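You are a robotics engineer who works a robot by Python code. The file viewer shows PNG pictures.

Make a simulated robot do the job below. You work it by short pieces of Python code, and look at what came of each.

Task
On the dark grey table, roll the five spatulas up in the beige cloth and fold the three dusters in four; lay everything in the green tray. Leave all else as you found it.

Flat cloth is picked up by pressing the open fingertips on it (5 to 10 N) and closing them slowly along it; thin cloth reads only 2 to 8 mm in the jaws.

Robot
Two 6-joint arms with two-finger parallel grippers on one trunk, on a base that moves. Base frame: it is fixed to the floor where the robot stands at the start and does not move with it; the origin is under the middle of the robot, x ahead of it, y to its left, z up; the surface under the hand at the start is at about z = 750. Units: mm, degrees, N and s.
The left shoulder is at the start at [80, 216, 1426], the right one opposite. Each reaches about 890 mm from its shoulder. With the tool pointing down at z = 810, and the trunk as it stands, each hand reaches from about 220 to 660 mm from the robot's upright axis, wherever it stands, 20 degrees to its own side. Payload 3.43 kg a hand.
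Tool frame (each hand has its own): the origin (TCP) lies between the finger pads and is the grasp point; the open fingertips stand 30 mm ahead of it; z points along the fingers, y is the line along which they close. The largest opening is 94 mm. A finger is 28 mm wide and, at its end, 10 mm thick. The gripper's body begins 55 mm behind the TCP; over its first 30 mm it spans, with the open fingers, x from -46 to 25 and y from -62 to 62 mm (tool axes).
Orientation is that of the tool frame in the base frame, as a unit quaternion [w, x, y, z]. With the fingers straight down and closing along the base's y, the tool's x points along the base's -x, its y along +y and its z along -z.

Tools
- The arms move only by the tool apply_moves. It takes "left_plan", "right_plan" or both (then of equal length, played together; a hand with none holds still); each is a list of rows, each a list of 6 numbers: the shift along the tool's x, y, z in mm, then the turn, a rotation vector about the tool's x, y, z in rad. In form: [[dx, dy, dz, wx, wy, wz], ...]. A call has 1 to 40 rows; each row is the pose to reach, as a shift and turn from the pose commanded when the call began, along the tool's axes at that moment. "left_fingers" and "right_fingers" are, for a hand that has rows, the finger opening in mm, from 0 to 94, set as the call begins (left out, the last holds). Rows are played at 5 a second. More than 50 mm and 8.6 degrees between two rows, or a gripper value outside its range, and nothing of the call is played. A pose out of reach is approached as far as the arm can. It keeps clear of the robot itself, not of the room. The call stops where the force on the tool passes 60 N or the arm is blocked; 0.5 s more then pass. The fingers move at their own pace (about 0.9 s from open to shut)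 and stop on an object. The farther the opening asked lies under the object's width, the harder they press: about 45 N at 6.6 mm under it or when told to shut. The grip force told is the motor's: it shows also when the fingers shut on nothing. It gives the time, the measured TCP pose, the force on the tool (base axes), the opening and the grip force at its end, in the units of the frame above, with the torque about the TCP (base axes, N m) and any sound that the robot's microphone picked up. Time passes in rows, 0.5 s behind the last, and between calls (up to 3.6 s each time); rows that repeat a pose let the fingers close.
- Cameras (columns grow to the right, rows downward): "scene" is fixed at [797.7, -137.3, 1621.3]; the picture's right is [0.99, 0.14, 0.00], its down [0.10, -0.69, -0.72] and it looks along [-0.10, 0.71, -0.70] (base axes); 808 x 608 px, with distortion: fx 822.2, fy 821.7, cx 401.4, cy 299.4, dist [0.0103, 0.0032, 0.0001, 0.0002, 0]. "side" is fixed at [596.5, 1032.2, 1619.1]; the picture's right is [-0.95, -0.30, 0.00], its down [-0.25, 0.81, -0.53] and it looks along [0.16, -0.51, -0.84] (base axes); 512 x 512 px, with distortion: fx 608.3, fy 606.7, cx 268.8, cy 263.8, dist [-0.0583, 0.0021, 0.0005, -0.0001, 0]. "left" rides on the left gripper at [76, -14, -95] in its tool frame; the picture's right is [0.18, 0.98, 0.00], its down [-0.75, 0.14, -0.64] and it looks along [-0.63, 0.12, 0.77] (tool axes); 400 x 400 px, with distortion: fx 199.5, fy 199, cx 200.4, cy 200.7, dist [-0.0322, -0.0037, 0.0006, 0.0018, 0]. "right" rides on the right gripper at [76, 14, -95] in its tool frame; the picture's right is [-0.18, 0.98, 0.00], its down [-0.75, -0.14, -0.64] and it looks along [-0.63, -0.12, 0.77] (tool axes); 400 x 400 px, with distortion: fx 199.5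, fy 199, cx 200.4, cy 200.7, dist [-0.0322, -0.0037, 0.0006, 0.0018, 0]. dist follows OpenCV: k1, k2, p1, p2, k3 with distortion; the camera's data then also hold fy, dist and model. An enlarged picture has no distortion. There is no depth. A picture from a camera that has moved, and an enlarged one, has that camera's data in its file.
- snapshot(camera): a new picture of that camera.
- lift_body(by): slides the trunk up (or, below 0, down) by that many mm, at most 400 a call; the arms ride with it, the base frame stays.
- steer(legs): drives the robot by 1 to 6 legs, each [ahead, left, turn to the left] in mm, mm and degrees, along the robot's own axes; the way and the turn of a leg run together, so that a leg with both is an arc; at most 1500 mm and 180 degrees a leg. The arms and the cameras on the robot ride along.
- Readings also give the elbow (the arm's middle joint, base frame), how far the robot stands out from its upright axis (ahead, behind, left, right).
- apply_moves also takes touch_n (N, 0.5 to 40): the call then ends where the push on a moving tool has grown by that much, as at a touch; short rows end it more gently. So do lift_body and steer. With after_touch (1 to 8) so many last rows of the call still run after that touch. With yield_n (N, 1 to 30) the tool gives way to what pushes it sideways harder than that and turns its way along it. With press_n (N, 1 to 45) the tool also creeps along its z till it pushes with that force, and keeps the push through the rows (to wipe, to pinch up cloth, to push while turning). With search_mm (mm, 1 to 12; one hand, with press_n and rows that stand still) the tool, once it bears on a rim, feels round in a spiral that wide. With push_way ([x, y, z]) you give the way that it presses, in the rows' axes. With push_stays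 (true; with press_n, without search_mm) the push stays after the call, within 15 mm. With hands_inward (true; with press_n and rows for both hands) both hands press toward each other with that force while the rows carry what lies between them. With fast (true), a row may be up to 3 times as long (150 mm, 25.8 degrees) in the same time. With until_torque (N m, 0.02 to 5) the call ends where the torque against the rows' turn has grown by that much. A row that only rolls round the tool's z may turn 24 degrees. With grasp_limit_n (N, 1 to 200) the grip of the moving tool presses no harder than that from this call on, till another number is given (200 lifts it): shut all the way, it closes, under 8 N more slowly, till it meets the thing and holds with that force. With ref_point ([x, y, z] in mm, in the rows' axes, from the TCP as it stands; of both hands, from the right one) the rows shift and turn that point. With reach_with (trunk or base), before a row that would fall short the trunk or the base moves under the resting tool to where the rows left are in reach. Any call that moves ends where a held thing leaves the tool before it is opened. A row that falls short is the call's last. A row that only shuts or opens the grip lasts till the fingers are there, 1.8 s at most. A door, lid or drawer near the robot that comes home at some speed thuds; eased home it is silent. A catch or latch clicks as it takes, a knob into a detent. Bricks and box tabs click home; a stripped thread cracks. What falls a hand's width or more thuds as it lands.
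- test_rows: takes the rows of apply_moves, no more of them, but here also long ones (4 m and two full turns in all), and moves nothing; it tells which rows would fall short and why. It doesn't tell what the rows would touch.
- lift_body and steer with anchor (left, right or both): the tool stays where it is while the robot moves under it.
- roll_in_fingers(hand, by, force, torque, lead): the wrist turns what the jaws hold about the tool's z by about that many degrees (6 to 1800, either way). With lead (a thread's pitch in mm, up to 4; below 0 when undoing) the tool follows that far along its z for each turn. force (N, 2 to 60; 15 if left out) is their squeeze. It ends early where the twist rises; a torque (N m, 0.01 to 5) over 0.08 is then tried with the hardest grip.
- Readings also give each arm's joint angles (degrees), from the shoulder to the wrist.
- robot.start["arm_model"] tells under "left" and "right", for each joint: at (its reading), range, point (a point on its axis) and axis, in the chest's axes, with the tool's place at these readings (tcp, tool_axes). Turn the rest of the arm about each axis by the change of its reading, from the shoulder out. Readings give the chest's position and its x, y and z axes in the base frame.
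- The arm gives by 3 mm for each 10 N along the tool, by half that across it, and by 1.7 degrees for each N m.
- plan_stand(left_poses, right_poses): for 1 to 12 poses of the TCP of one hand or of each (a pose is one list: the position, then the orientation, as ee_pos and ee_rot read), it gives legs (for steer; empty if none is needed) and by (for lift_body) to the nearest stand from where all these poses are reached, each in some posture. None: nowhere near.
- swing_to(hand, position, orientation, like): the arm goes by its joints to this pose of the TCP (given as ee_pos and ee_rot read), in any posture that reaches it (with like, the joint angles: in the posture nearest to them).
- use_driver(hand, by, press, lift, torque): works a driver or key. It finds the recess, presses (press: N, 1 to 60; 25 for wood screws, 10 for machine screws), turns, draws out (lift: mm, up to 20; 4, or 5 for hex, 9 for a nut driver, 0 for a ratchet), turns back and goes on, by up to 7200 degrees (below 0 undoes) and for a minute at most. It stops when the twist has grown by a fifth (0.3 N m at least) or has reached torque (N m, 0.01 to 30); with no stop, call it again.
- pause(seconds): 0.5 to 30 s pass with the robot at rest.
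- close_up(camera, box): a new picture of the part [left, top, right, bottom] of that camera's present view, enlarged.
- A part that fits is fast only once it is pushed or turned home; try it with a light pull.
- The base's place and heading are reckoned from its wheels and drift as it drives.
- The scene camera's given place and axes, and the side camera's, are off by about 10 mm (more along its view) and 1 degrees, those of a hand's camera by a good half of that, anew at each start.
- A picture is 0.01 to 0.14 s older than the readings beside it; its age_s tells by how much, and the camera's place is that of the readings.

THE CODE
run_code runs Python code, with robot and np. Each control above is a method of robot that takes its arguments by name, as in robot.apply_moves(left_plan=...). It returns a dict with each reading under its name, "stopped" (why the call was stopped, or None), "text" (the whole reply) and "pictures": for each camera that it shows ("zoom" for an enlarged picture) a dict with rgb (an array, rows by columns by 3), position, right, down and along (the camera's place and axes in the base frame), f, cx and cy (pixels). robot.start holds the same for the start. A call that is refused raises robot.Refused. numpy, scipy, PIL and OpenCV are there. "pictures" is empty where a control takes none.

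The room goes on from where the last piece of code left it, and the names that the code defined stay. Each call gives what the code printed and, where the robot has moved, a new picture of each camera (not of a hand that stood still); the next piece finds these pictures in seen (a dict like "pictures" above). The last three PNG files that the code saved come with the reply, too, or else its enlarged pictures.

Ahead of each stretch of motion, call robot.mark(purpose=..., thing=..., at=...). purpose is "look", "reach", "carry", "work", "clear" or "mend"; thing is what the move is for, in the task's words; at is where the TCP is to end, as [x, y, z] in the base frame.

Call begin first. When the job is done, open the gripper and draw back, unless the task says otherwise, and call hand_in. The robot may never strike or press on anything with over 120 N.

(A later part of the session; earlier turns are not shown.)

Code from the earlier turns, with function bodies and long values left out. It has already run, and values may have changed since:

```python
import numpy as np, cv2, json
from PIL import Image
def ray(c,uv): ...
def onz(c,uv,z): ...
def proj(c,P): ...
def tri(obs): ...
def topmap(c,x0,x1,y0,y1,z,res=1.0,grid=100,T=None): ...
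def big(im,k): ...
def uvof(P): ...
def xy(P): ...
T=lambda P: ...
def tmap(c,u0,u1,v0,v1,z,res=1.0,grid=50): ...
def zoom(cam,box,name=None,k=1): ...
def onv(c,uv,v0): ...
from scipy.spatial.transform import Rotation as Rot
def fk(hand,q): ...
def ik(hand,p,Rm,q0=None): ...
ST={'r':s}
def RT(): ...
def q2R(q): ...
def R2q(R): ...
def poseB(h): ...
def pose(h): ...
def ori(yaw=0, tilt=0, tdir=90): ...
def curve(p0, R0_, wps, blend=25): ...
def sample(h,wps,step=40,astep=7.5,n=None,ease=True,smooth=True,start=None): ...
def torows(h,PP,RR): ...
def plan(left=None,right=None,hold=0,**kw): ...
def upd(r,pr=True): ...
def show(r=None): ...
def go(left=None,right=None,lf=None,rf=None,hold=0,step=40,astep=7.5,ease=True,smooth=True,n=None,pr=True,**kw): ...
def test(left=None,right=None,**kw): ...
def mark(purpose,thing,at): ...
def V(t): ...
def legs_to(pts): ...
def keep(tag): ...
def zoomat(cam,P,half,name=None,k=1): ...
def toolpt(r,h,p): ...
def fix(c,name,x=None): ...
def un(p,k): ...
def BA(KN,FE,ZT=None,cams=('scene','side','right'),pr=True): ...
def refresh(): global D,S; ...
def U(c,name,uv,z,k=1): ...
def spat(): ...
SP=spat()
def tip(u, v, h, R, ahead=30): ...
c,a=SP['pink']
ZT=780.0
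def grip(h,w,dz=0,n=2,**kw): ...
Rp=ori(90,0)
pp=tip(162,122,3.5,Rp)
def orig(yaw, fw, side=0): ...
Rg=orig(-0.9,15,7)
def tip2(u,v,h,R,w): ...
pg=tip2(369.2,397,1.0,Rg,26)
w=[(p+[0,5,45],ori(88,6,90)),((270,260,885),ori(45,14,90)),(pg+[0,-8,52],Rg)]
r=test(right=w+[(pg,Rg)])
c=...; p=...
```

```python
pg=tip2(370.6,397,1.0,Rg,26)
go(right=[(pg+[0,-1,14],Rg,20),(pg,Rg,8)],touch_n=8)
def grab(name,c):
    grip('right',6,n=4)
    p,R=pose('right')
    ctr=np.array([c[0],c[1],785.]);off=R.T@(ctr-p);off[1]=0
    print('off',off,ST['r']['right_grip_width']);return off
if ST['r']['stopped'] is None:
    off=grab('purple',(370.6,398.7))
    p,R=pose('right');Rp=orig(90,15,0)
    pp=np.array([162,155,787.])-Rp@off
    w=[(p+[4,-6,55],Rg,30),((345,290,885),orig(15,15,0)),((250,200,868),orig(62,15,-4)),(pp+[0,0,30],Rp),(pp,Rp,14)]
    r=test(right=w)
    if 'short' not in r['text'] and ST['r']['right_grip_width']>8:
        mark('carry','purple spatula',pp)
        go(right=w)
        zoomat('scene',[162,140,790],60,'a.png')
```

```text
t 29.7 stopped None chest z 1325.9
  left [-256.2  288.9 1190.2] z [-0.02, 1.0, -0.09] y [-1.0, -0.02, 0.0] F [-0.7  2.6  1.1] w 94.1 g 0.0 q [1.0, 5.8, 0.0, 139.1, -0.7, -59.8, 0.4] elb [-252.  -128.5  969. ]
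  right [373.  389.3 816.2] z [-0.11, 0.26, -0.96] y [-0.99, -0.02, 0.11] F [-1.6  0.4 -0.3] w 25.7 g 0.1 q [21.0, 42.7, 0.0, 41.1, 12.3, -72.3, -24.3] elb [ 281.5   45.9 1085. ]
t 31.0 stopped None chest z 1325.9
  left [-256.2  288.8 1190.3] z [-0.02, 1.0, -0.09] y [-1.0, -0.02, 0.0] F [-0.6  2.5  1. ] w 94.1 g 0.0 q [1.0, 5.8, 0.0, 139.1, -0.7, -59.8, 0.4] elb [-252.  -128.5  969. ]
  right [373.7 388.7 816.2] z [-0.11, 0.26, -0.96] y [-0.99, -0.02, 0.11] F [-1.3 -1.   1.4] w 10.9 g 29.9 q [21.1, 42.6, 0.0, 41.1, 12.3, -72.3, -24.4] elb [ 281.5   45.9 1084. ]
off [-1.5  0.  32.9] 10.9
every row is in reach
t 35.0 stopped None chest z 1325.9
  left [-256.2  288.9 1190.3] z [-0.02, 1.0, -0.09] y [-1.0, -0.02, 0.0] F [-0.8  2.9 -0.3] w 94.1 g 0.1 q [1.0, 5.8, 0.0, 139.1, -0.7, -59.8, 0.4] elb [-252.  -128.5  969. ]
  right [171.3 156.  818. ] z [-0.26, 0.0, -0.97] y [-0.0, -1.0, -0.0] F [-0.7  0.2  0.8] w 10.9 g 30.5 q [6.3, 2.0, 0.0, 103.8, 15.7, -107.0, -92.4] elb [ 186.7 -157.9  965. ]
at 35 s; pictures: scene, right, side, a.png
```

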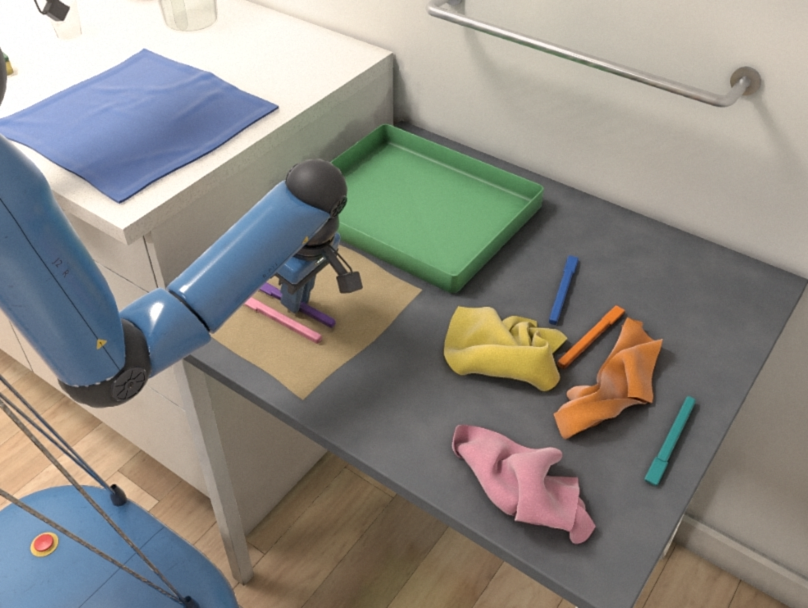

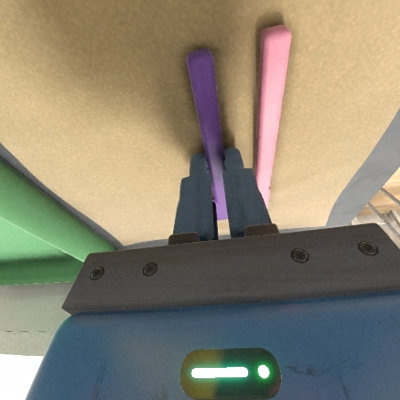

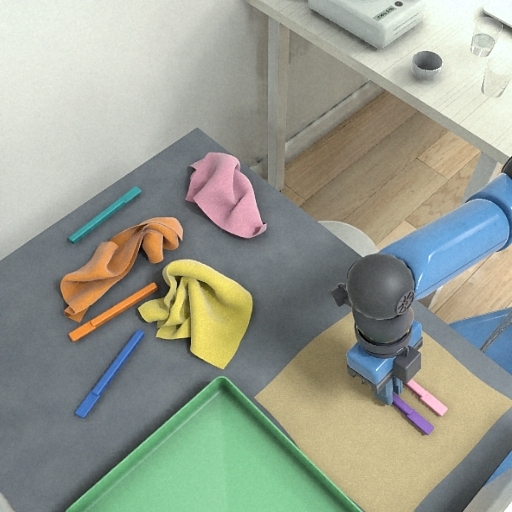

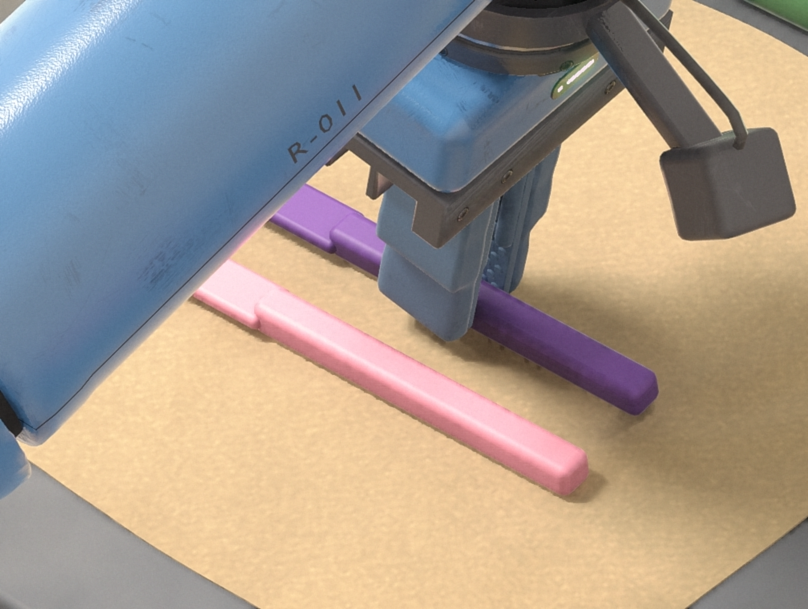

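```python
def chk(h,p,R,dz=0,q0=None,pr=True):
    r=ST['r'];C=np.array(r['chest axes']).T;c=np.array(r['chest position'])+[0,0,dz]
    q,e=ik(h,C.T@(xy(p)[0]-c),C.T@RT()@R,r[h+'_joint angles'] if q0 is None else q0)
    pts=uvof(fk(h,q)[2]@C.T+c)
    if pr: print(h,'err',round(e,1),'q',q.round(0),'elbow',pts[3].round(),'wrist',pts[5].round())
    return q,e,pts
c,a=SP['teal'];Rg=orig(a+90,20,-3)
pg=tip2(c[0]+1,c[1]-2,1.0,Rg,30)
chk('right',pg,Rg,-95,[50,50,0,40,0,-70,-40])
mark('clear','purple spatula',pose('right')[0])
grip('right',24,n=2)
p,R=pose('right')
w=[(p+[8,0,42],orig(88,15,-4)),((400,190,900),orig(45,18,-3)),(pg+[0,0,95],Rg)]
r=test(right=w)
if 'short' not in r['text']:
    mark('reach','teal spatula',pg)
    go(right=w,rf=30)
    upd(robot.lift_body(by=-80))
    d=keep('teal');d['zr']=zoom('right',[110,20,310,250],'b.png',2)
    zoomat('side',[162,140,790],60,'a.png',1.5)
def over(pic,name,lines,k=2,fn='b.png'):
    c=fix(pic,name);im=big(c['rgb'],k).copy()
    for P in lines:
        q=((proj(c,xy(P))+.5)*k-.5).round().astype(np.int32);cv2.polylines(im,[q],False,(255,255,0),1)
    Image.fromarray(im).save(fn)
def outline(n):
    c,a=SP[n];e=np.array([np.cos(np.radians(a)),np.sin(np.radians(a))]);f=np.array([-e[1],e[0]])
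    return [[np.r_[c+e*t+f*sd*6.5,788] for t in (-73,38)] for sd in (-1,1)]
over(d['zr'],'right',outline('teal'))
```

```text
right err 0.0 q [ 53.  54.   0.  34.  16. -76. -59.] elbow [ 436.  -22. 1051.] wrist [ 693.  164. 1007.]
t 36.0 stopped None chest z 1325.9
  left [-256.2  288.8 1190.3] z [-0.02, 1.0, -0.09] y [-1.0, -0.02, 0.0] F [-0.8  2.9 -0.2] w 94.1 g 0.0 q [1.0, 5.8, 0.0, 139.1, -0.7, -59.8, 0.4] elb [-252.  -128.5  969. ]
  right [171.3 156.1 818.8] z [-0.26, 0.0, -0.97] y [-0.0, -1.0, -0.0] F [-0.9 -0.3  0.3] w 24.1 g 0.0 q [6.3, 2.1, 0.0, 103.9, 15.7, -107.1, -92.4] elb [ 186.2 -157.   965. ]
every row is in reach
t 39.8 stopped None chest z 1325.9
  left [-256.2  288.8 1190.2] z [-0.02, 1.0, -0.09] y [-1.0, -0.02, 0.0] F [-1.1  2.7 -0.5] w 94.1 g 0.1 q [1.0, 5.8, 0.0, 139.1, -0.7, -59.8, 0.4] elb [-252.  -128.5  969. ]
  right [699.6 234.8 909.3] z [0.03, 0.34, -0.94] y [-1.0, -0.05, -0.05] F [-1.7  3.  -0.6] w 30.0 g 0.1 q [53.4, 55.0, 0.0, 33.3, 15.6, -75.5, -59.4] elb [ 437.6  -20.6 1148. ]
t 41.3 stopped None chest z 1246.0
  left [-256.3  288.7 1110.8] z [-0.02, 1.0, -0.08] y [-1.0, -0.02, 0.0] F [-0.2  3.3  0.3] w 94.1 g 0.0 q [1.1, 5.9, 0.0, 139.1, -0.7, -59.8, 0.4] elb [-251.1 -128.1  889. ]
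  right [699.2 235.  829.6] z [0.03, 0.34, -0.94] y [-1.0, -0.05, -0.05] F [-0.9  1.1  0.1] w 30.0 g 0.1 q [53.3, 54.7, 0.0, 33.9, 15.5, -75.7, -59.3] elb [ 436.7  -21.1 1067. ]
at 41 s; pictures: scene, right, left, side, a.png, b.png
```

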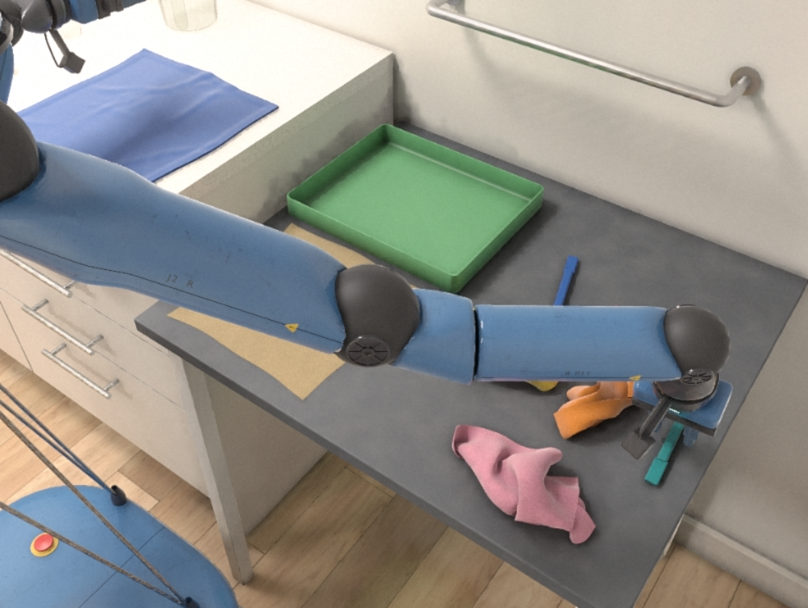

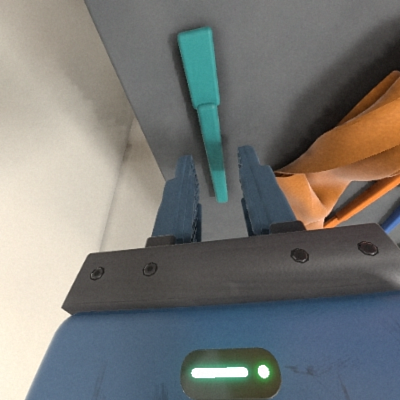

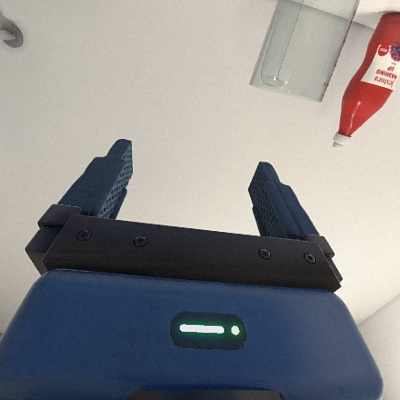

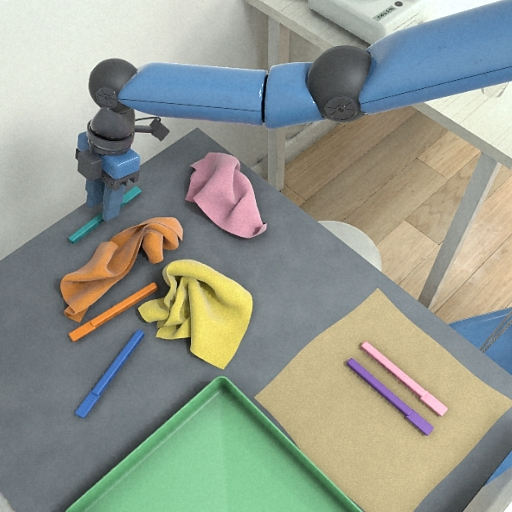

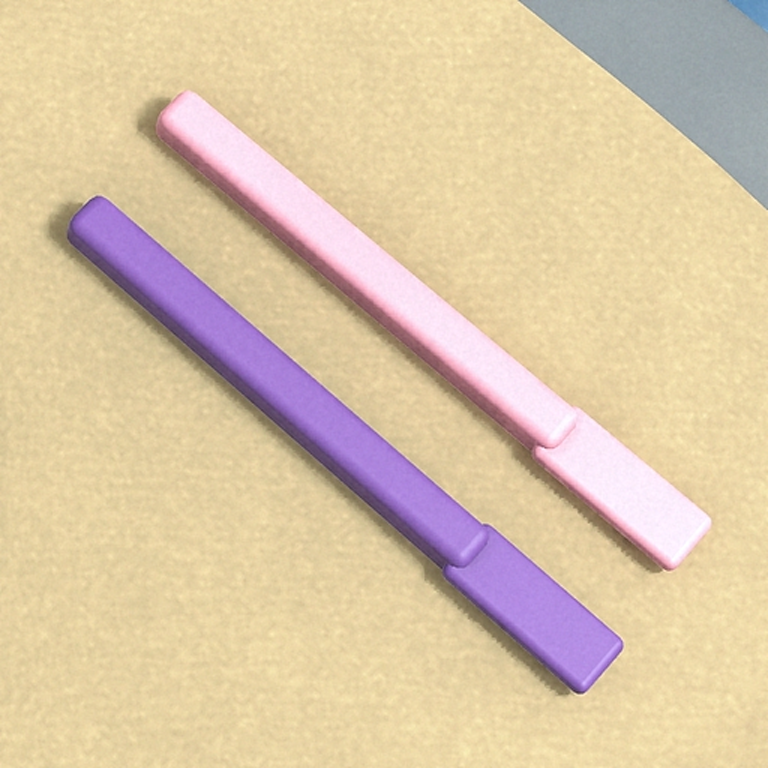

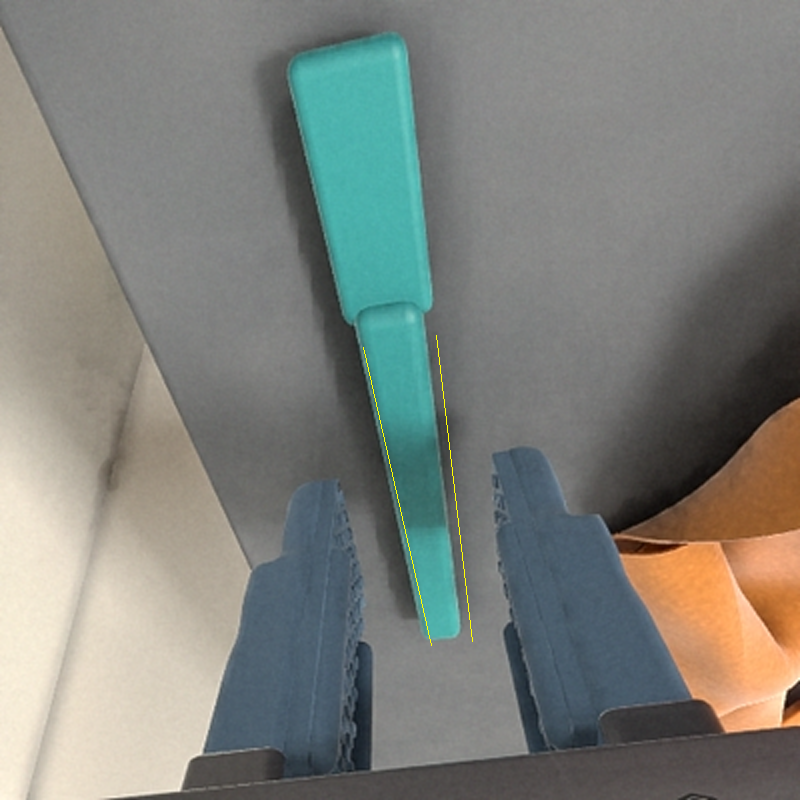

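```python
Zs=zoomat('side',[162,140,790],60)
print(U(Zs,'side',[(176,110),(690,535),(87,213),(604,661)],792,1.5))
pg=tip2(c[0]+2,c[1]-2,1.5,Rg,30)
go(right=[(pg,Rg,10)])
off=grab('teal',(c[0]+2,c[1]))
if ST['r']['right_grip_width']>8:
    Rp=orig(90,20,0)
    pp=np.array([162,139,787.])-Rp@off;pp[2]=tip(0,0,13.5,Rp)[2]
    mark('carry','teal spatula',pp)
    upd(robot.lift_body(by=80))
    w=[((430,190,895),orig(48,20,-4)),(pp+[15,3,36],orig(87,20,-3)),(pp,Rp,14)]
    r=test(right=w)
    if 'short' not in r['text']:
        go(right=w)
        zoomat('scene',[162,140,790],60,'a.png');zoom('right',[110,10,310,250],'b.png',2);zoomat('side',[162,140,790],60,'c.png',1.5)
```

```text
[[237.8 123.7 792. ]
 [ 93.8 121.3 792. ]
 [235.4 157.6 792. ]
 [ 90.2 156.7 792. ]]
t 42.1 stopped None chest z 1246.0
  left [-256.4  288.8 1110.2] z [-0.02, 1.0, -0.09] y [-1.0, -0.02, 0.0] F [-0.2  3.1  0.2] w 94.1 g 0.0 q [1.1, 5.8, 0.0, 139.1, -0.7, -59.8, 0.4] elb [-252.  -128.5  889. ]
  right [700.9 234.8 815.5] z [0.03, 0.34, -0.94] y [-1.0, -0.04, -0.05] F [-2.7  0.1  0.7] w 30.0 g 0.0 q [53.4, 56.2, 0.0, 28.3, 15.8, -71.6, -60.1] elb [ 441.1  -18.6 1076. ]
t 43.4 stopped None chest z 1246.0
  left [-256.4  288.8 1110.1] z [-0.02, 1.0, -0.09] y [-1.0, -0.02, 0.0] F [-0.1  3.   0.3] w 94.1 g 0.0 q [1.1, 5.8, 0.0, 139.1, -0.7, -59.7, 0.4] elb [-252.  -128.5  889. ]
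  right [700.7 235.  815.2] z [0.03, 0.34, -0.94] y [-1.0, -0.04, -0.05] F [-2.9  1.1  1.9] w 10.9 g 26.4 q [53.4, 56.3, 0.0, 28.1, 15.8, -71.5, -60.1] elb [ 441.1  -18.6 1076. ]
off [-1.2  0.  32.6] 10.9
t 45.0 stopped None chest z 1325.8
  left [-256.4  289.1 1189.8] z [-0.02, 1.0, -0.09] y [-1.0, -0.02, 0.0] F [-0.8  2.2  0.4] w 94.1 g 0.1 q [1.1, 5.8, 0.0, 139.0, -0.6, -59.8, 0.3] elb [-252.  -128.5  969. ]
  right [700.6 235.2 894.9] z [0.03, 0.34, -0.94] y [-1.0, -0.04, -0.05] F [-0.8  1.7 -0.5] w 10.9 g 26.3 q [53.3, 56.1, 0.0, 28.6, 15.7, -71.7, -60.0] elb [ 440.2  -19.1 1154. ]
every row is in reach
t 48.9 stopped None chest z 1325.8
  left [-256.7  289.  1190.4] z [-0.02, 1.0, -0.09] y [-1.0, -0.02, 0.0] F [-0.8  2.4  0.2] w 94.1 g 0.0 q [1.1, 5.9, 0.0, 139.1, -0.6, -59.9, 0.3] elb [-251.1 -128.1  969. ]
  right [174.3 138.9 825.7] z [-0.34, 0.01, -0.94] y [0.0, -1.0, -0.01] F [-1.5 -0.7 -0.2] w 10.9 g 27.0 q [9.8, -0.2, 0.0, 106.8, 20.8, -108.9, -94.3] elb [ 186.4 -171.8  963. ]
at 49 s; pictures: scene, right, left, side, a.png, b.png, c.png
```

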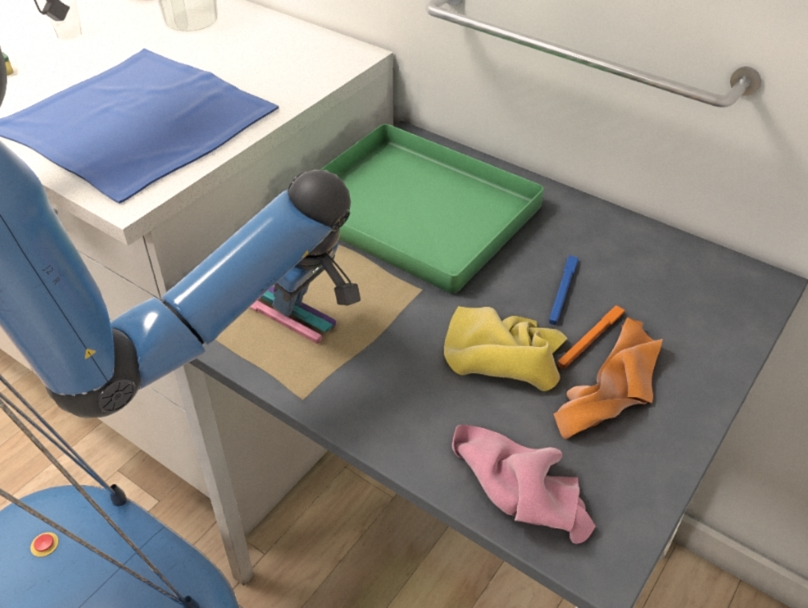

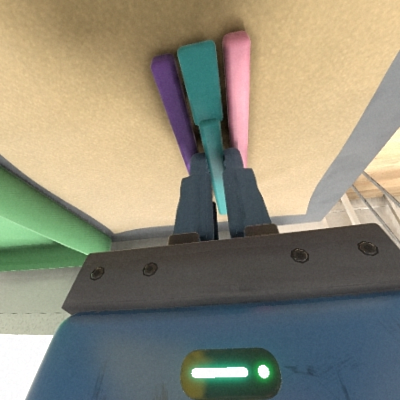

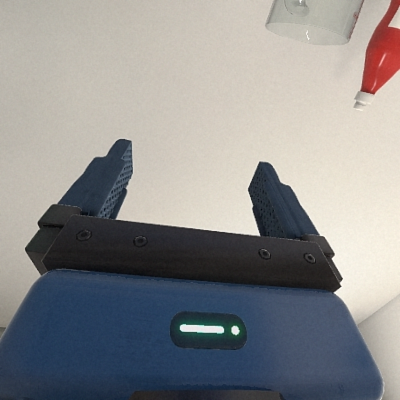

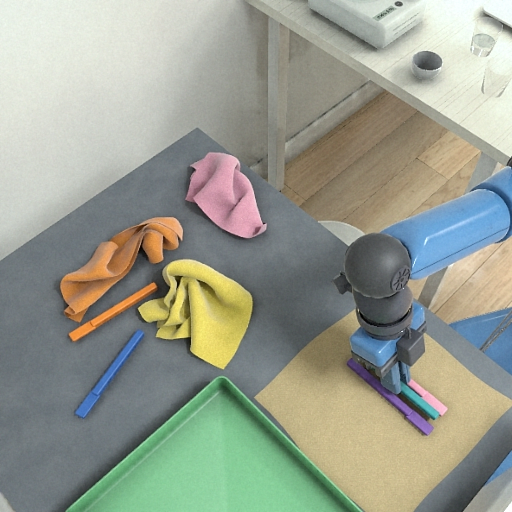

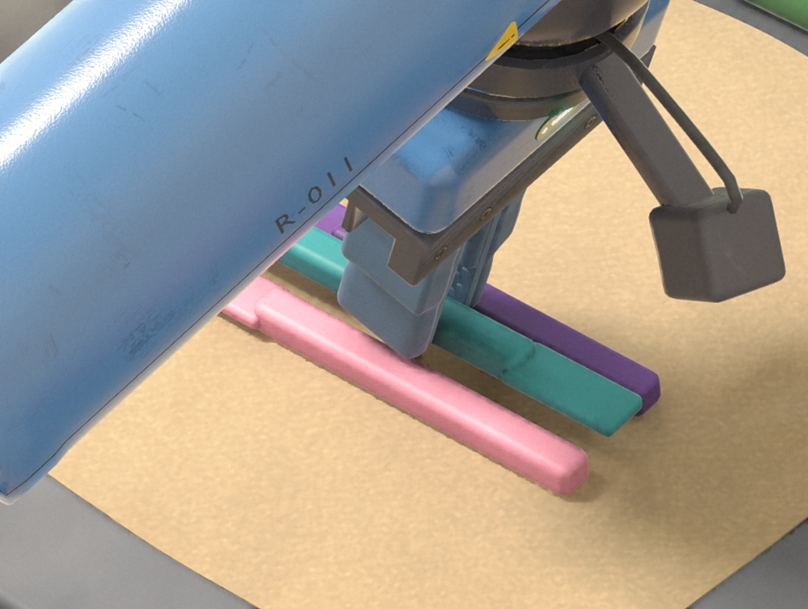

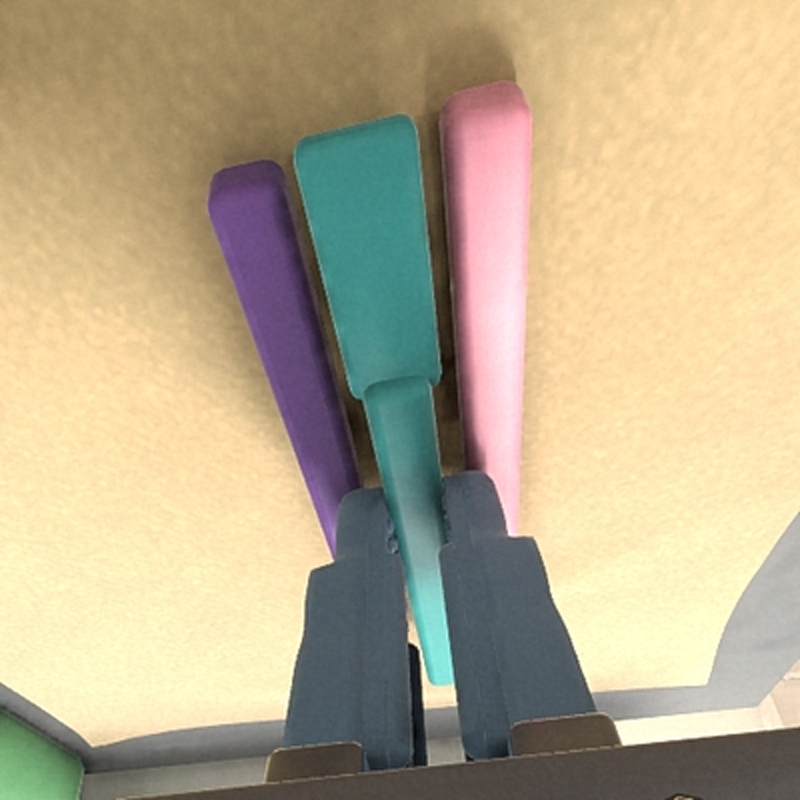

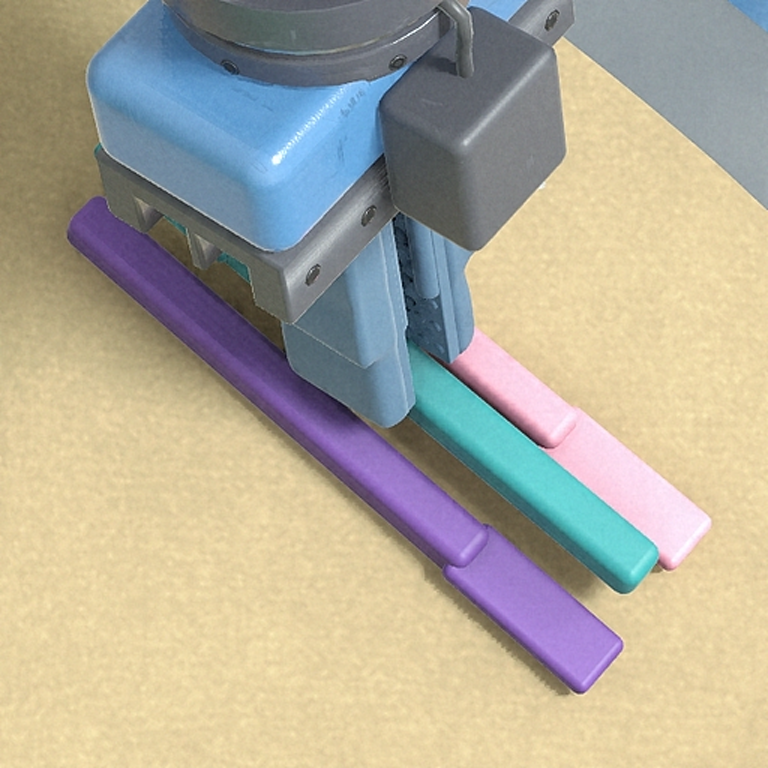

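```python
c,a=SP['orange'];Rg=orig(a-90,22,-3)
pg=tip2(c[0]+1.5,c[1],1.5,Rg,26)
chk('right',pg,Rg,0,[40,50,0,40,0,-70,-40])
mark('clear','teal spatula',pose('right')[0])
grip('right',26,n=2)
p,R=pose('right')
w=[(p+[8,0,38],orig(88,20,-4)),((370,240,895),orig(40,21,-3)),(pg+[-3,-12,60],Rg),(pg+[0,-2,16],Rg,22)]
r=test(right=w+[(pg,Rg)])
if 'short' not in r['text']:
    mark('reach','orange spatula',pg)
    go(right=w)
    d=keep('orange');d['zr']=zoom('right',[110,20,310,250])
    zoomat('side',[162,140,790],60,'a.png',1.5)
    over(d['zr'],'right',outline('orange'))
```

```text
right err 0.0 q [ 35.  41.   0.  42.   9. -63. -31.] elbow [ 337.    9. 1079.] wrist [ 520.  261. 1005.]
t 49.8 stopped None chest z 1325.8
  left [-256.6  288.9 1190.4] z [-0.02, 1.0, -0.09] y [-1.0, -0.02, 0.0] F [-0.7  2.3  0.2] w 94.1 g 0.1 q [1.1, 5.9, 0.0, 139.1, -0.6, -59.8, 0.3] elb [-251.1 -128.1  969. ]
  right [174.3 139.  826.5] z [-0.34, 0.01, -0.94] y [0.0, -1.0, -0.01] F [-1.3 -1.  -0.2] w 25.7 g 0.1 q [9.8, -0.1, 0.0, 106.8, 20.8, -109.0, -94.2] elb [ 186.4 -171.8  963. ]
every row is in reach
t 53.7 stopped None chest z 1325.8
  left [-256.7  288.8 1190.5] z [-0.02, 1.0, -0.09] y [-1.0, -0.02, 0.0] F [-0.8  2.2  0.5] w 94.1 g 0.1 q [1.1, 5.9, 0.0, 139.1, -0.6, -59.8, 0.3] elb [-251.1 -128.1  969. ]
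  right [540.2 333.2 830.6] z [0.1, 0.36, -0.93] y [-0.99, 0.15, -0.05] F [-1.6  1.4  0.3] w 25.7 g 0.1 q [35.3, 40.1, 0.0, 47.3, 8.2, -67.0, -30.0] elb [ 334.4    4.4 1073. ]
at 54 s; pictures: scene, right, side, a.png, b.png
```

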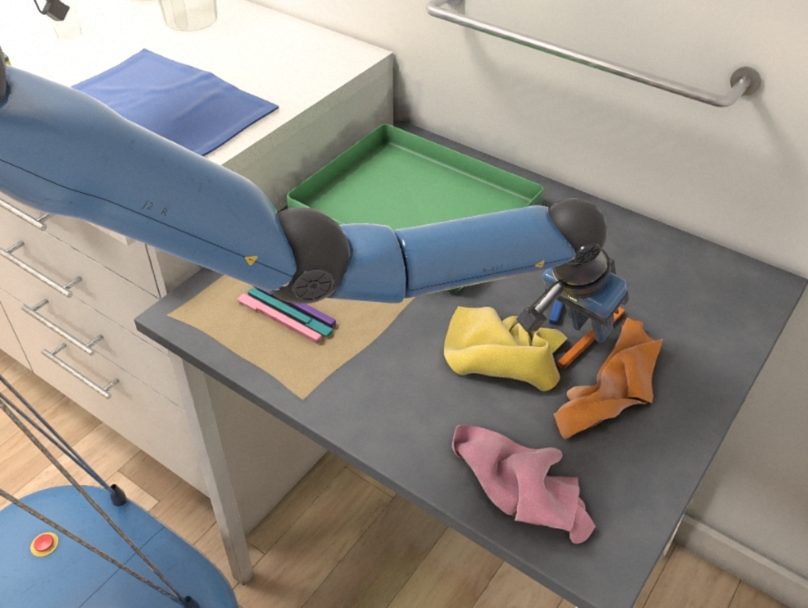

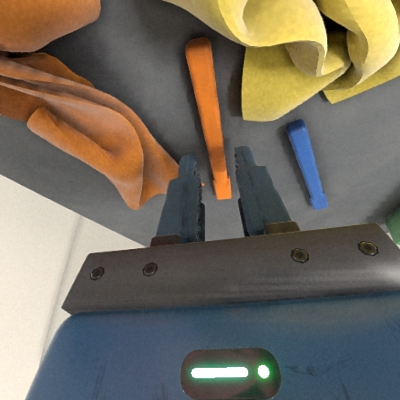

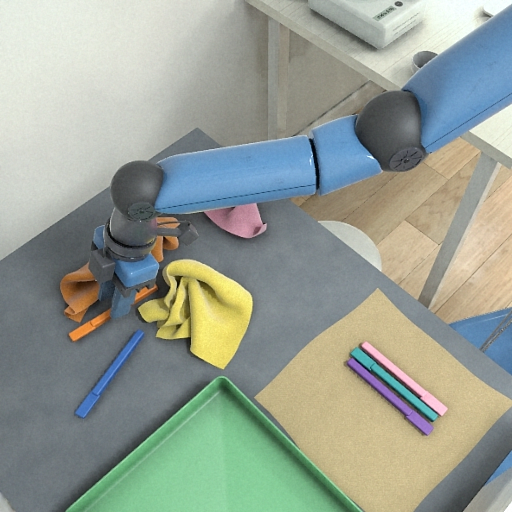

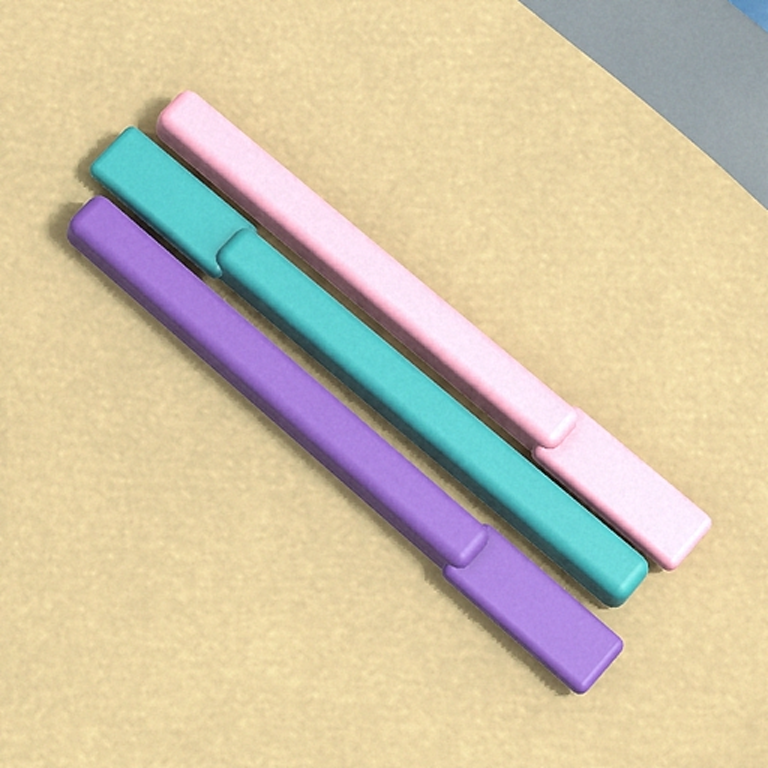

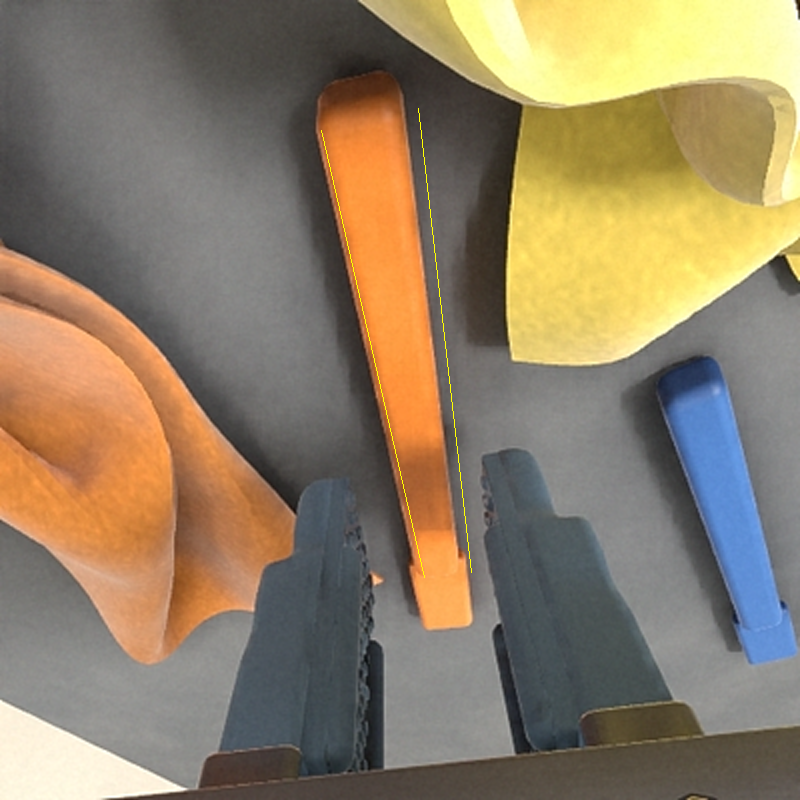

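```python
go(right=[(pg,Rg,10)])
off=grab('orange',(c[0]+1.5,c[1]))
if ST['r']['right_grip_width']>8:
    p,R=pose('right');Rp=orig(90,22,0)
    pp=np.array([163,130.4,797.5])-Rp@off
    w=[(p+[-3,-8,60],Rg,30),((370,240,892),orig(40,22,-3)),(pp+[15,4,32],orig(87,22,-4)),(pp,Rp,14)]
    r=test(right=w)
    if 'short' not in r['text']:
        mark('carry','orange spatula',pp)
        go(right=w)
        zoomat('scene',[162,140,790],60,'a.png');zoom('right',[110,10,310,250],'b.png',2)
cb,ab=SP['blue']
for fw,sd,dz in ((22,-3,0),(26,-3,0),(28,-5,0),(22,-3,-60)):
    Rb=orig(ab-90,fw,sd);chk('right',tip2(cb[0]+1.5,cb[1],1.5,Rb,30),Rb,dz,[40,50,0,40,0,-70,-40])
```

```text
t 54.8 stopped None chest z 1325.8
  left [-256.6  288.9 1190.4] z [-0.02, 1.0, -0.09] y [-1.0, -0.02, 0.0] F [-0.8  2.2  0.4] w 94.1 g 0.1 q [1.1, 5.9, 0.0, 139.1, -0.6, -59.8, 0.3] elb [-251.1 -128.1  969. ]
  right [540.1 336.6 815.6] z [0.1, 0.36, -0.93] y [-0.99, 0.15, -0.05] F [-2.1  0.7  1.3] w 25.7 g 0.0 q [35.1, 41.7, 0.0, 41.6, 8.4, -62.9, -30.5] elb [ 337.7   10.8 1080. ]
t 56.5 stopped None chest z 1325.8
  left [-256.6  288.9 1190.4] z [-0.02, 1.0, -0.09] y [-1.0, -0.02, 0.0] F [-0.9  2.2  0.4] w 94.1 g 0.0 q [1.1, 5.9, 0.0, 139.1, -0.6, -59.8, 0.3] elb [-251.1 -128.1  969. ]
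  right [540.2 337.1 815.3] z [0.09, 0.36, -0.93] y [-0.99, 0.14, -0.05] F [-0.6  1.9 -0.3] w 10.9 g 26.4 q [35.2, 41.8, 0.0, 41.3, 8.9, -62.7, -31.1] elb [ 337.7   10.8 1081. ]
off [ 1.7  0.  32. ] 10.9
every row is in reach
t 60.8 stopped None chest z 1325.8
  left [-256.6  288.8 1190.6] z [-0.02, 1.0, -0.09] y [-1.0, -0.02, 0.0] F [-0.8  2.1  0.5] w 94.1 g 0.2 q [1.1, 5.9, 0.0, 139.1, -0.6, -59.8, 0.3] elb [-251.1 -128.1  969. ]
  right [172.8 130.3 826.2] z [-0.37, 0.0, -0.93] y [-0.0, -1.0, -0.0] F [-0.7 -0.3  0.7] w 10.9 g 27.1 q [10.9, -1.3, 0.0, 107.6, 22.9, -109.3, -94.3] elb [ 185.8 -179.   963. ]
right err 2.9 q [ 29.  56.   0.  12.  17. -51. -53.] elbow [ 338.   74. 1156.] wrist [ 476.  320. 1006.]
right err 0.0 q [ 30.  51.   0.  23.  20. -54. -54.] elbow [ 333.   55. 1125.] wrist [ 482.  309. 1000.]
right err 0.0 q [ 30.  45.   0.  33.  19. -56. -52.] elbow [ 323.   38. 1098.] wrist [476. 300. 997.]
right err 0.0 q [ 29.  47.   0.  42.  14. -72. -47.] elbow [ 323.   47. 1047.] wrist [ 478.  323. 1005.]
at 61 s; pictures: scene, right, side, a.png, b.png
```

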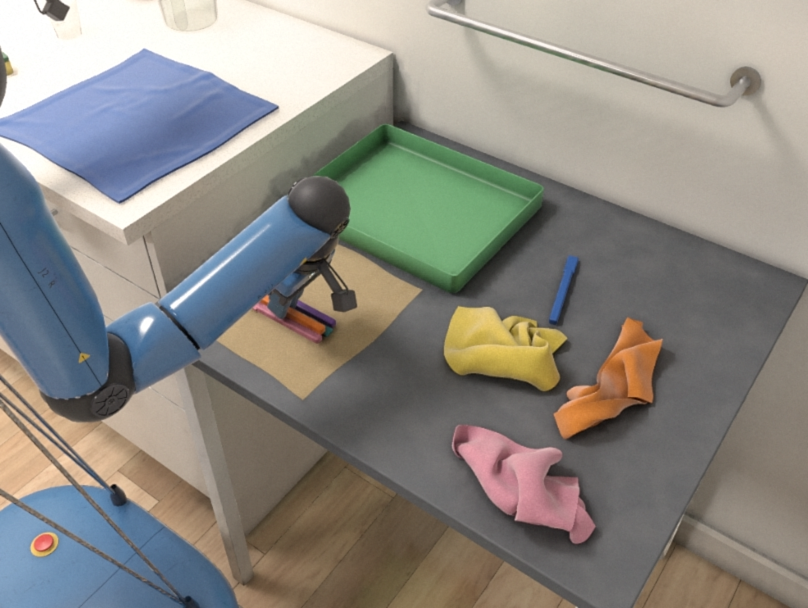

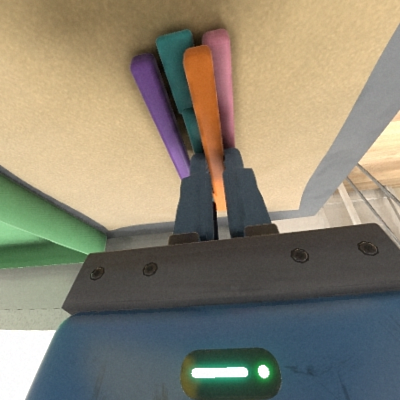

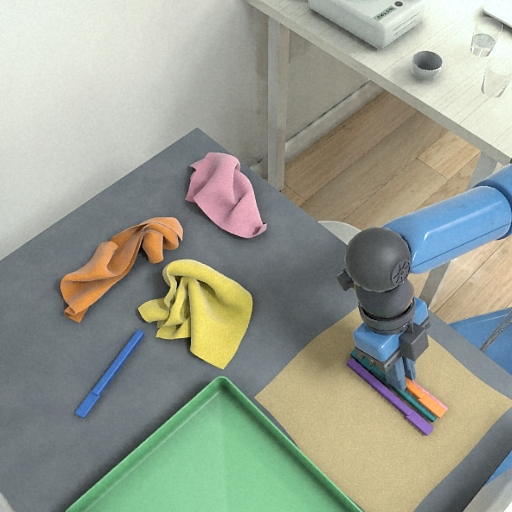

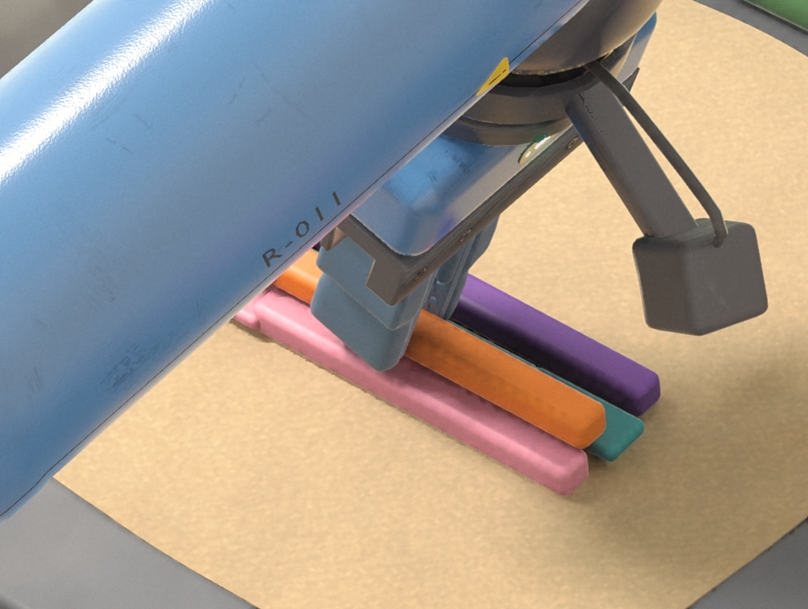

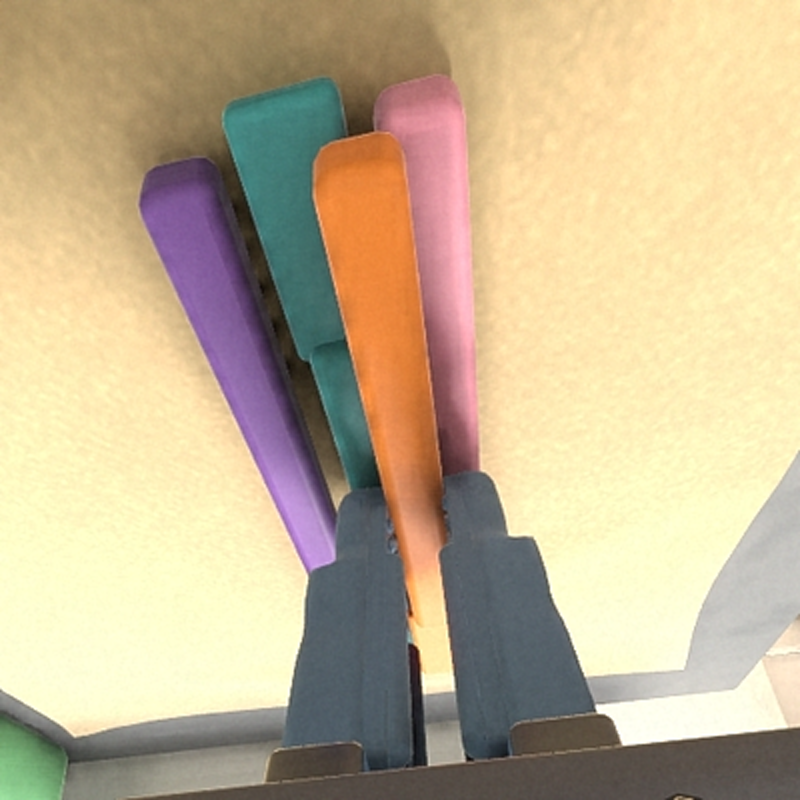

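```python
c,a=SP['blue'];Rg=orig(a-90,28,-4)
pg=tip2(c[0]+1.5-1,c[1]+2,1.0,Rg,26)
mark('clear','orange spatula',pose('right')[0])
grip('right',26,n=2)
p,R=pose('right')
w=[(p+[8,0,36],orig(88,22,-4)),((330,255,892),orig(52,25,-4)),(pg+[0,-12,55],Rg),(pg+[0,-2,16],Rg,22)]
r=test(right=w+[(pg,Rg)])
if 'short' not in r['text']:
    mark('reach','blue spatula',pg)
    go(right=w)
    d=keep('blue');d['zr']=zoom('right',[110,20,310,250])
    Zs=zoomat('side',[162,140,790],60,'a.png',1.5)
    over(d['zr'],'right',outline('blue'))
```

```text
t 61.7 stopped None chest z 1325.8
  left [-256.6  288.9 1190.4] z [-0.02, 1.0, -0.09] y [-1.0, -0.02, 0.0] F [-0.8  2.1  0.5] w 94.1 g 0.1 q [1.1, 5.9, 0.0, 139.1, -0.6, -59.8, 0.3] elb [-251.1 -128.1  969. ]
  right [172.8 130.4 825.9] z [-0.37, 0.0, -0.93] y [-0.0, -1.0, -0.0] F [-0.8 -0.1  0.6] w 25.7 g 0.0 q [10.9, -1.3, 0.0, 107.6, 22.9, -109.3, -94.4] elb [ 185.8 -179.   963. ]
every row is in reach
t 65.0 stopped None chest z 1325.8
  left [-256.   289.  1190.5] z [-0.02, 1.0, -0.09] y [-1.0, -0.02, 0.0] F [-0.6  2.2  0.4] w 94.1 g 0.1 q [1.0, 5.9, 0.0, 139.1, -0.7, -59.9, 0.4] elb [-251.1 -128.1  969. ]
  right [466.6 397.3 832.5] z [-0.06, 0.47, -0.88] y [-0.97, -0.24, -0.06] F [-0.9  0.2 -0.7] w 25.7 g 0.1 q [29.8, 44.2, 0.0, 38.2, 19.5, -60.7, -51.6] elb [ 321.9   33.  1092. ]
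at 65 s; pictures: scene, right, side, a.png, b.png
```

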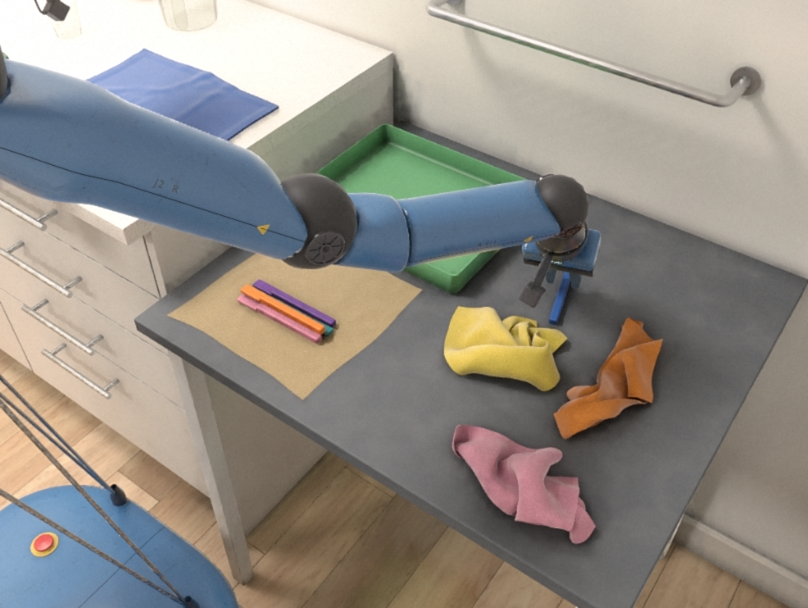

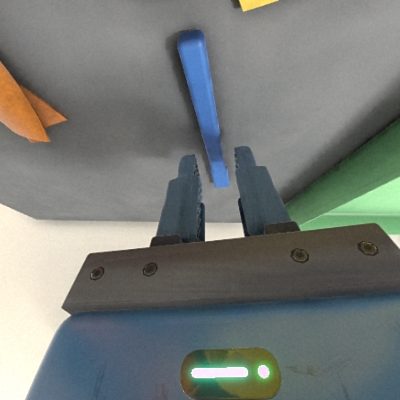

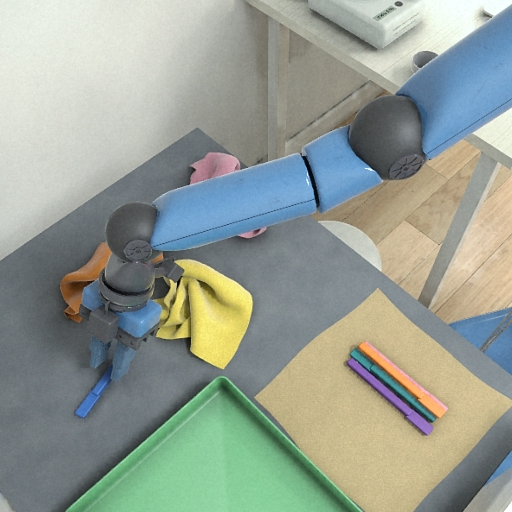

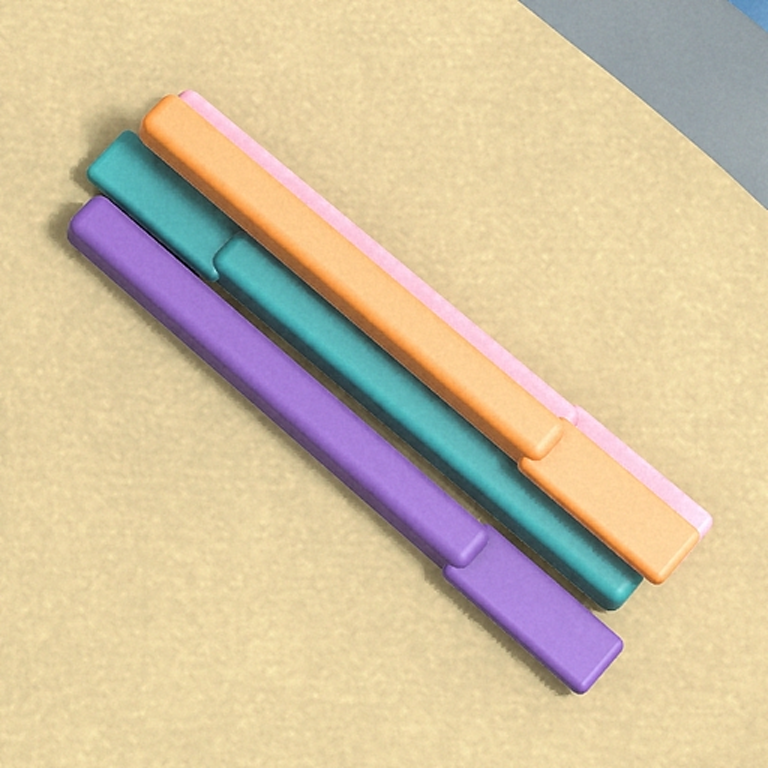

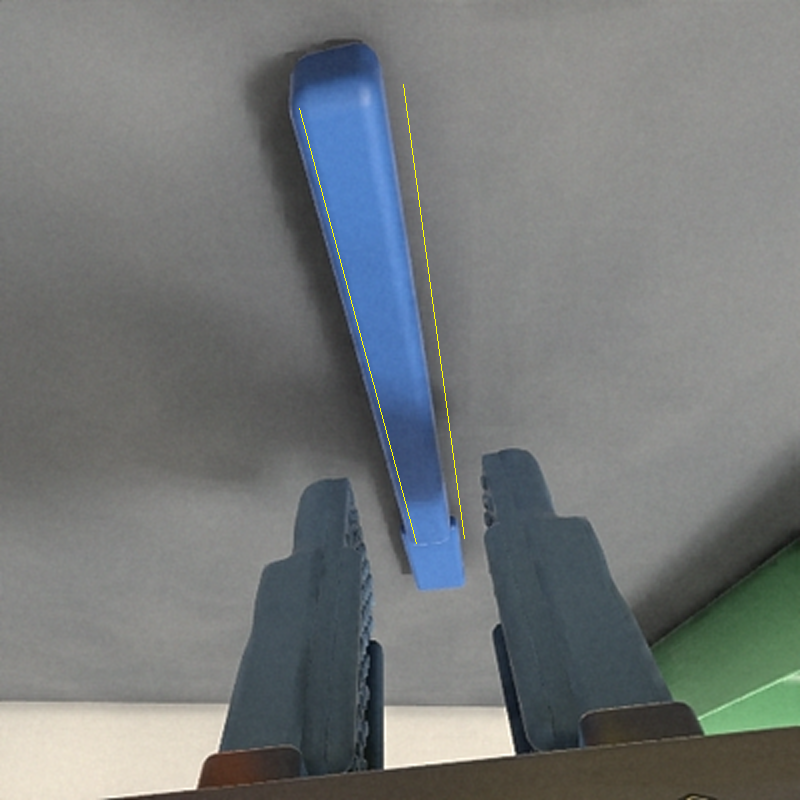

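```python
print(U(Zs,'side',[(160,112),(678,546)],802,1.5))
pg=pg+[1,0.3,0]
go(right=[(pg,Rg,10)])
off=grab('blue',(c[0]+2.5,c[1]+0.5))
if ST['r']['right_grip_width']>8:
    p,R=pose('right');Rp=orig(90,28,0)
    pp=np.array([163,148.5,797.5])-Rp@off;pp[2]=tip(0,0,23.5,Rp)[2]
    w=[(p+[0,-8,55],Rg,30),((335,260,888),orig(52,28,-4)),(pp+[15,8,28],orig(87,28,-4)),(pp,Rp,14)]
    r=test(right=w)
    if 'short' not in r['text']:
        mark('carry','blue spatula',pp)
        go(right=w)
        zoomat('scene',[162,140,790],60,'a.png');zoom('right',[110,10,310,250],'b.png',2)
```

```text
[[238.  131.1 802. ]
 [ 93.9 129.6 802. ]]
t 65.9 stopped None chest z 1325.8
  left [-256.1  288.9 1190.5] z [-0.02, 1.0, -0.09] y [-1.0, -0.02, 0.0] F [-0.6  2.2  0.4] w 94.1 g 0.0 q [1.0, 5.9, 0.0, 139.1, -0.7, -59.9, 0.4] elb [-251.1 -128.1  969. ]
  right [467.1 399.7 815. ] z [-0.06, 0.47, -0.88] y [-0.97, -0.24, -0.06] F [-2.5  0.9  0. ] w 25.7 g 0.1 q [29.7, 47.5, 0.0, 28.4, 20.9, -54.6, -54.2] elb [ 328.1   44.4 1109. ]
t 67.3 stopped None chest z 1325.8
  left [-256.   289.  1190.5] z [-0.02, 1.0, -0.09] y [-1.0, -0.02, 0.0] F [-0.6  2.2  0.3] w 94.1 g 0.1 q [1.0, 5.9, 0.0, 139.1, -0.7, -59.9, 0.4] elb [-251.1 -128.1  969. ]
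  right [467.7 399.2 815.1] z [-0.06, 0.47, -0.88] y [-0.97, -0.24, -0.06] F [-3.2  0.5 -0.1] w 10.9 g 27.1 q [29.8, 47.5, 0.0, 28.5, 20.8, -54.8, -54.2] elb [ 328.1   44.4 1108. ]
off [ 3.4  0.  32.4] 10.9
every row is in reach
t 70.6 stopped None chest z 1325.8
  left [-256.2  289.  1190.4] z [-0.02, 1.0, -0.09] y [-1.0, -0.02, 0.0] F [-0.1  2.5  0.3] w 94.1 g 0.1 q [1.0, 5.9, 0.0, 139.1, -0.7, -59.9, 0.4] elb [-251.1 -128.1  969. ]
  right [174.3 149.3 837.5] z [-0.47, -0.0, -0.88] y [-0.0, -1.0, 0.0] F [-1.1 -1.2  0.6] w 10.9 g 26.5 q [13.6, 2.5, 0.0, 103.8, 29.2, -111.0, -94.5] elb [ 192.9 -156.7  965. ]
at 71 s; pictures: scene, right, side, a.png, b.png
```

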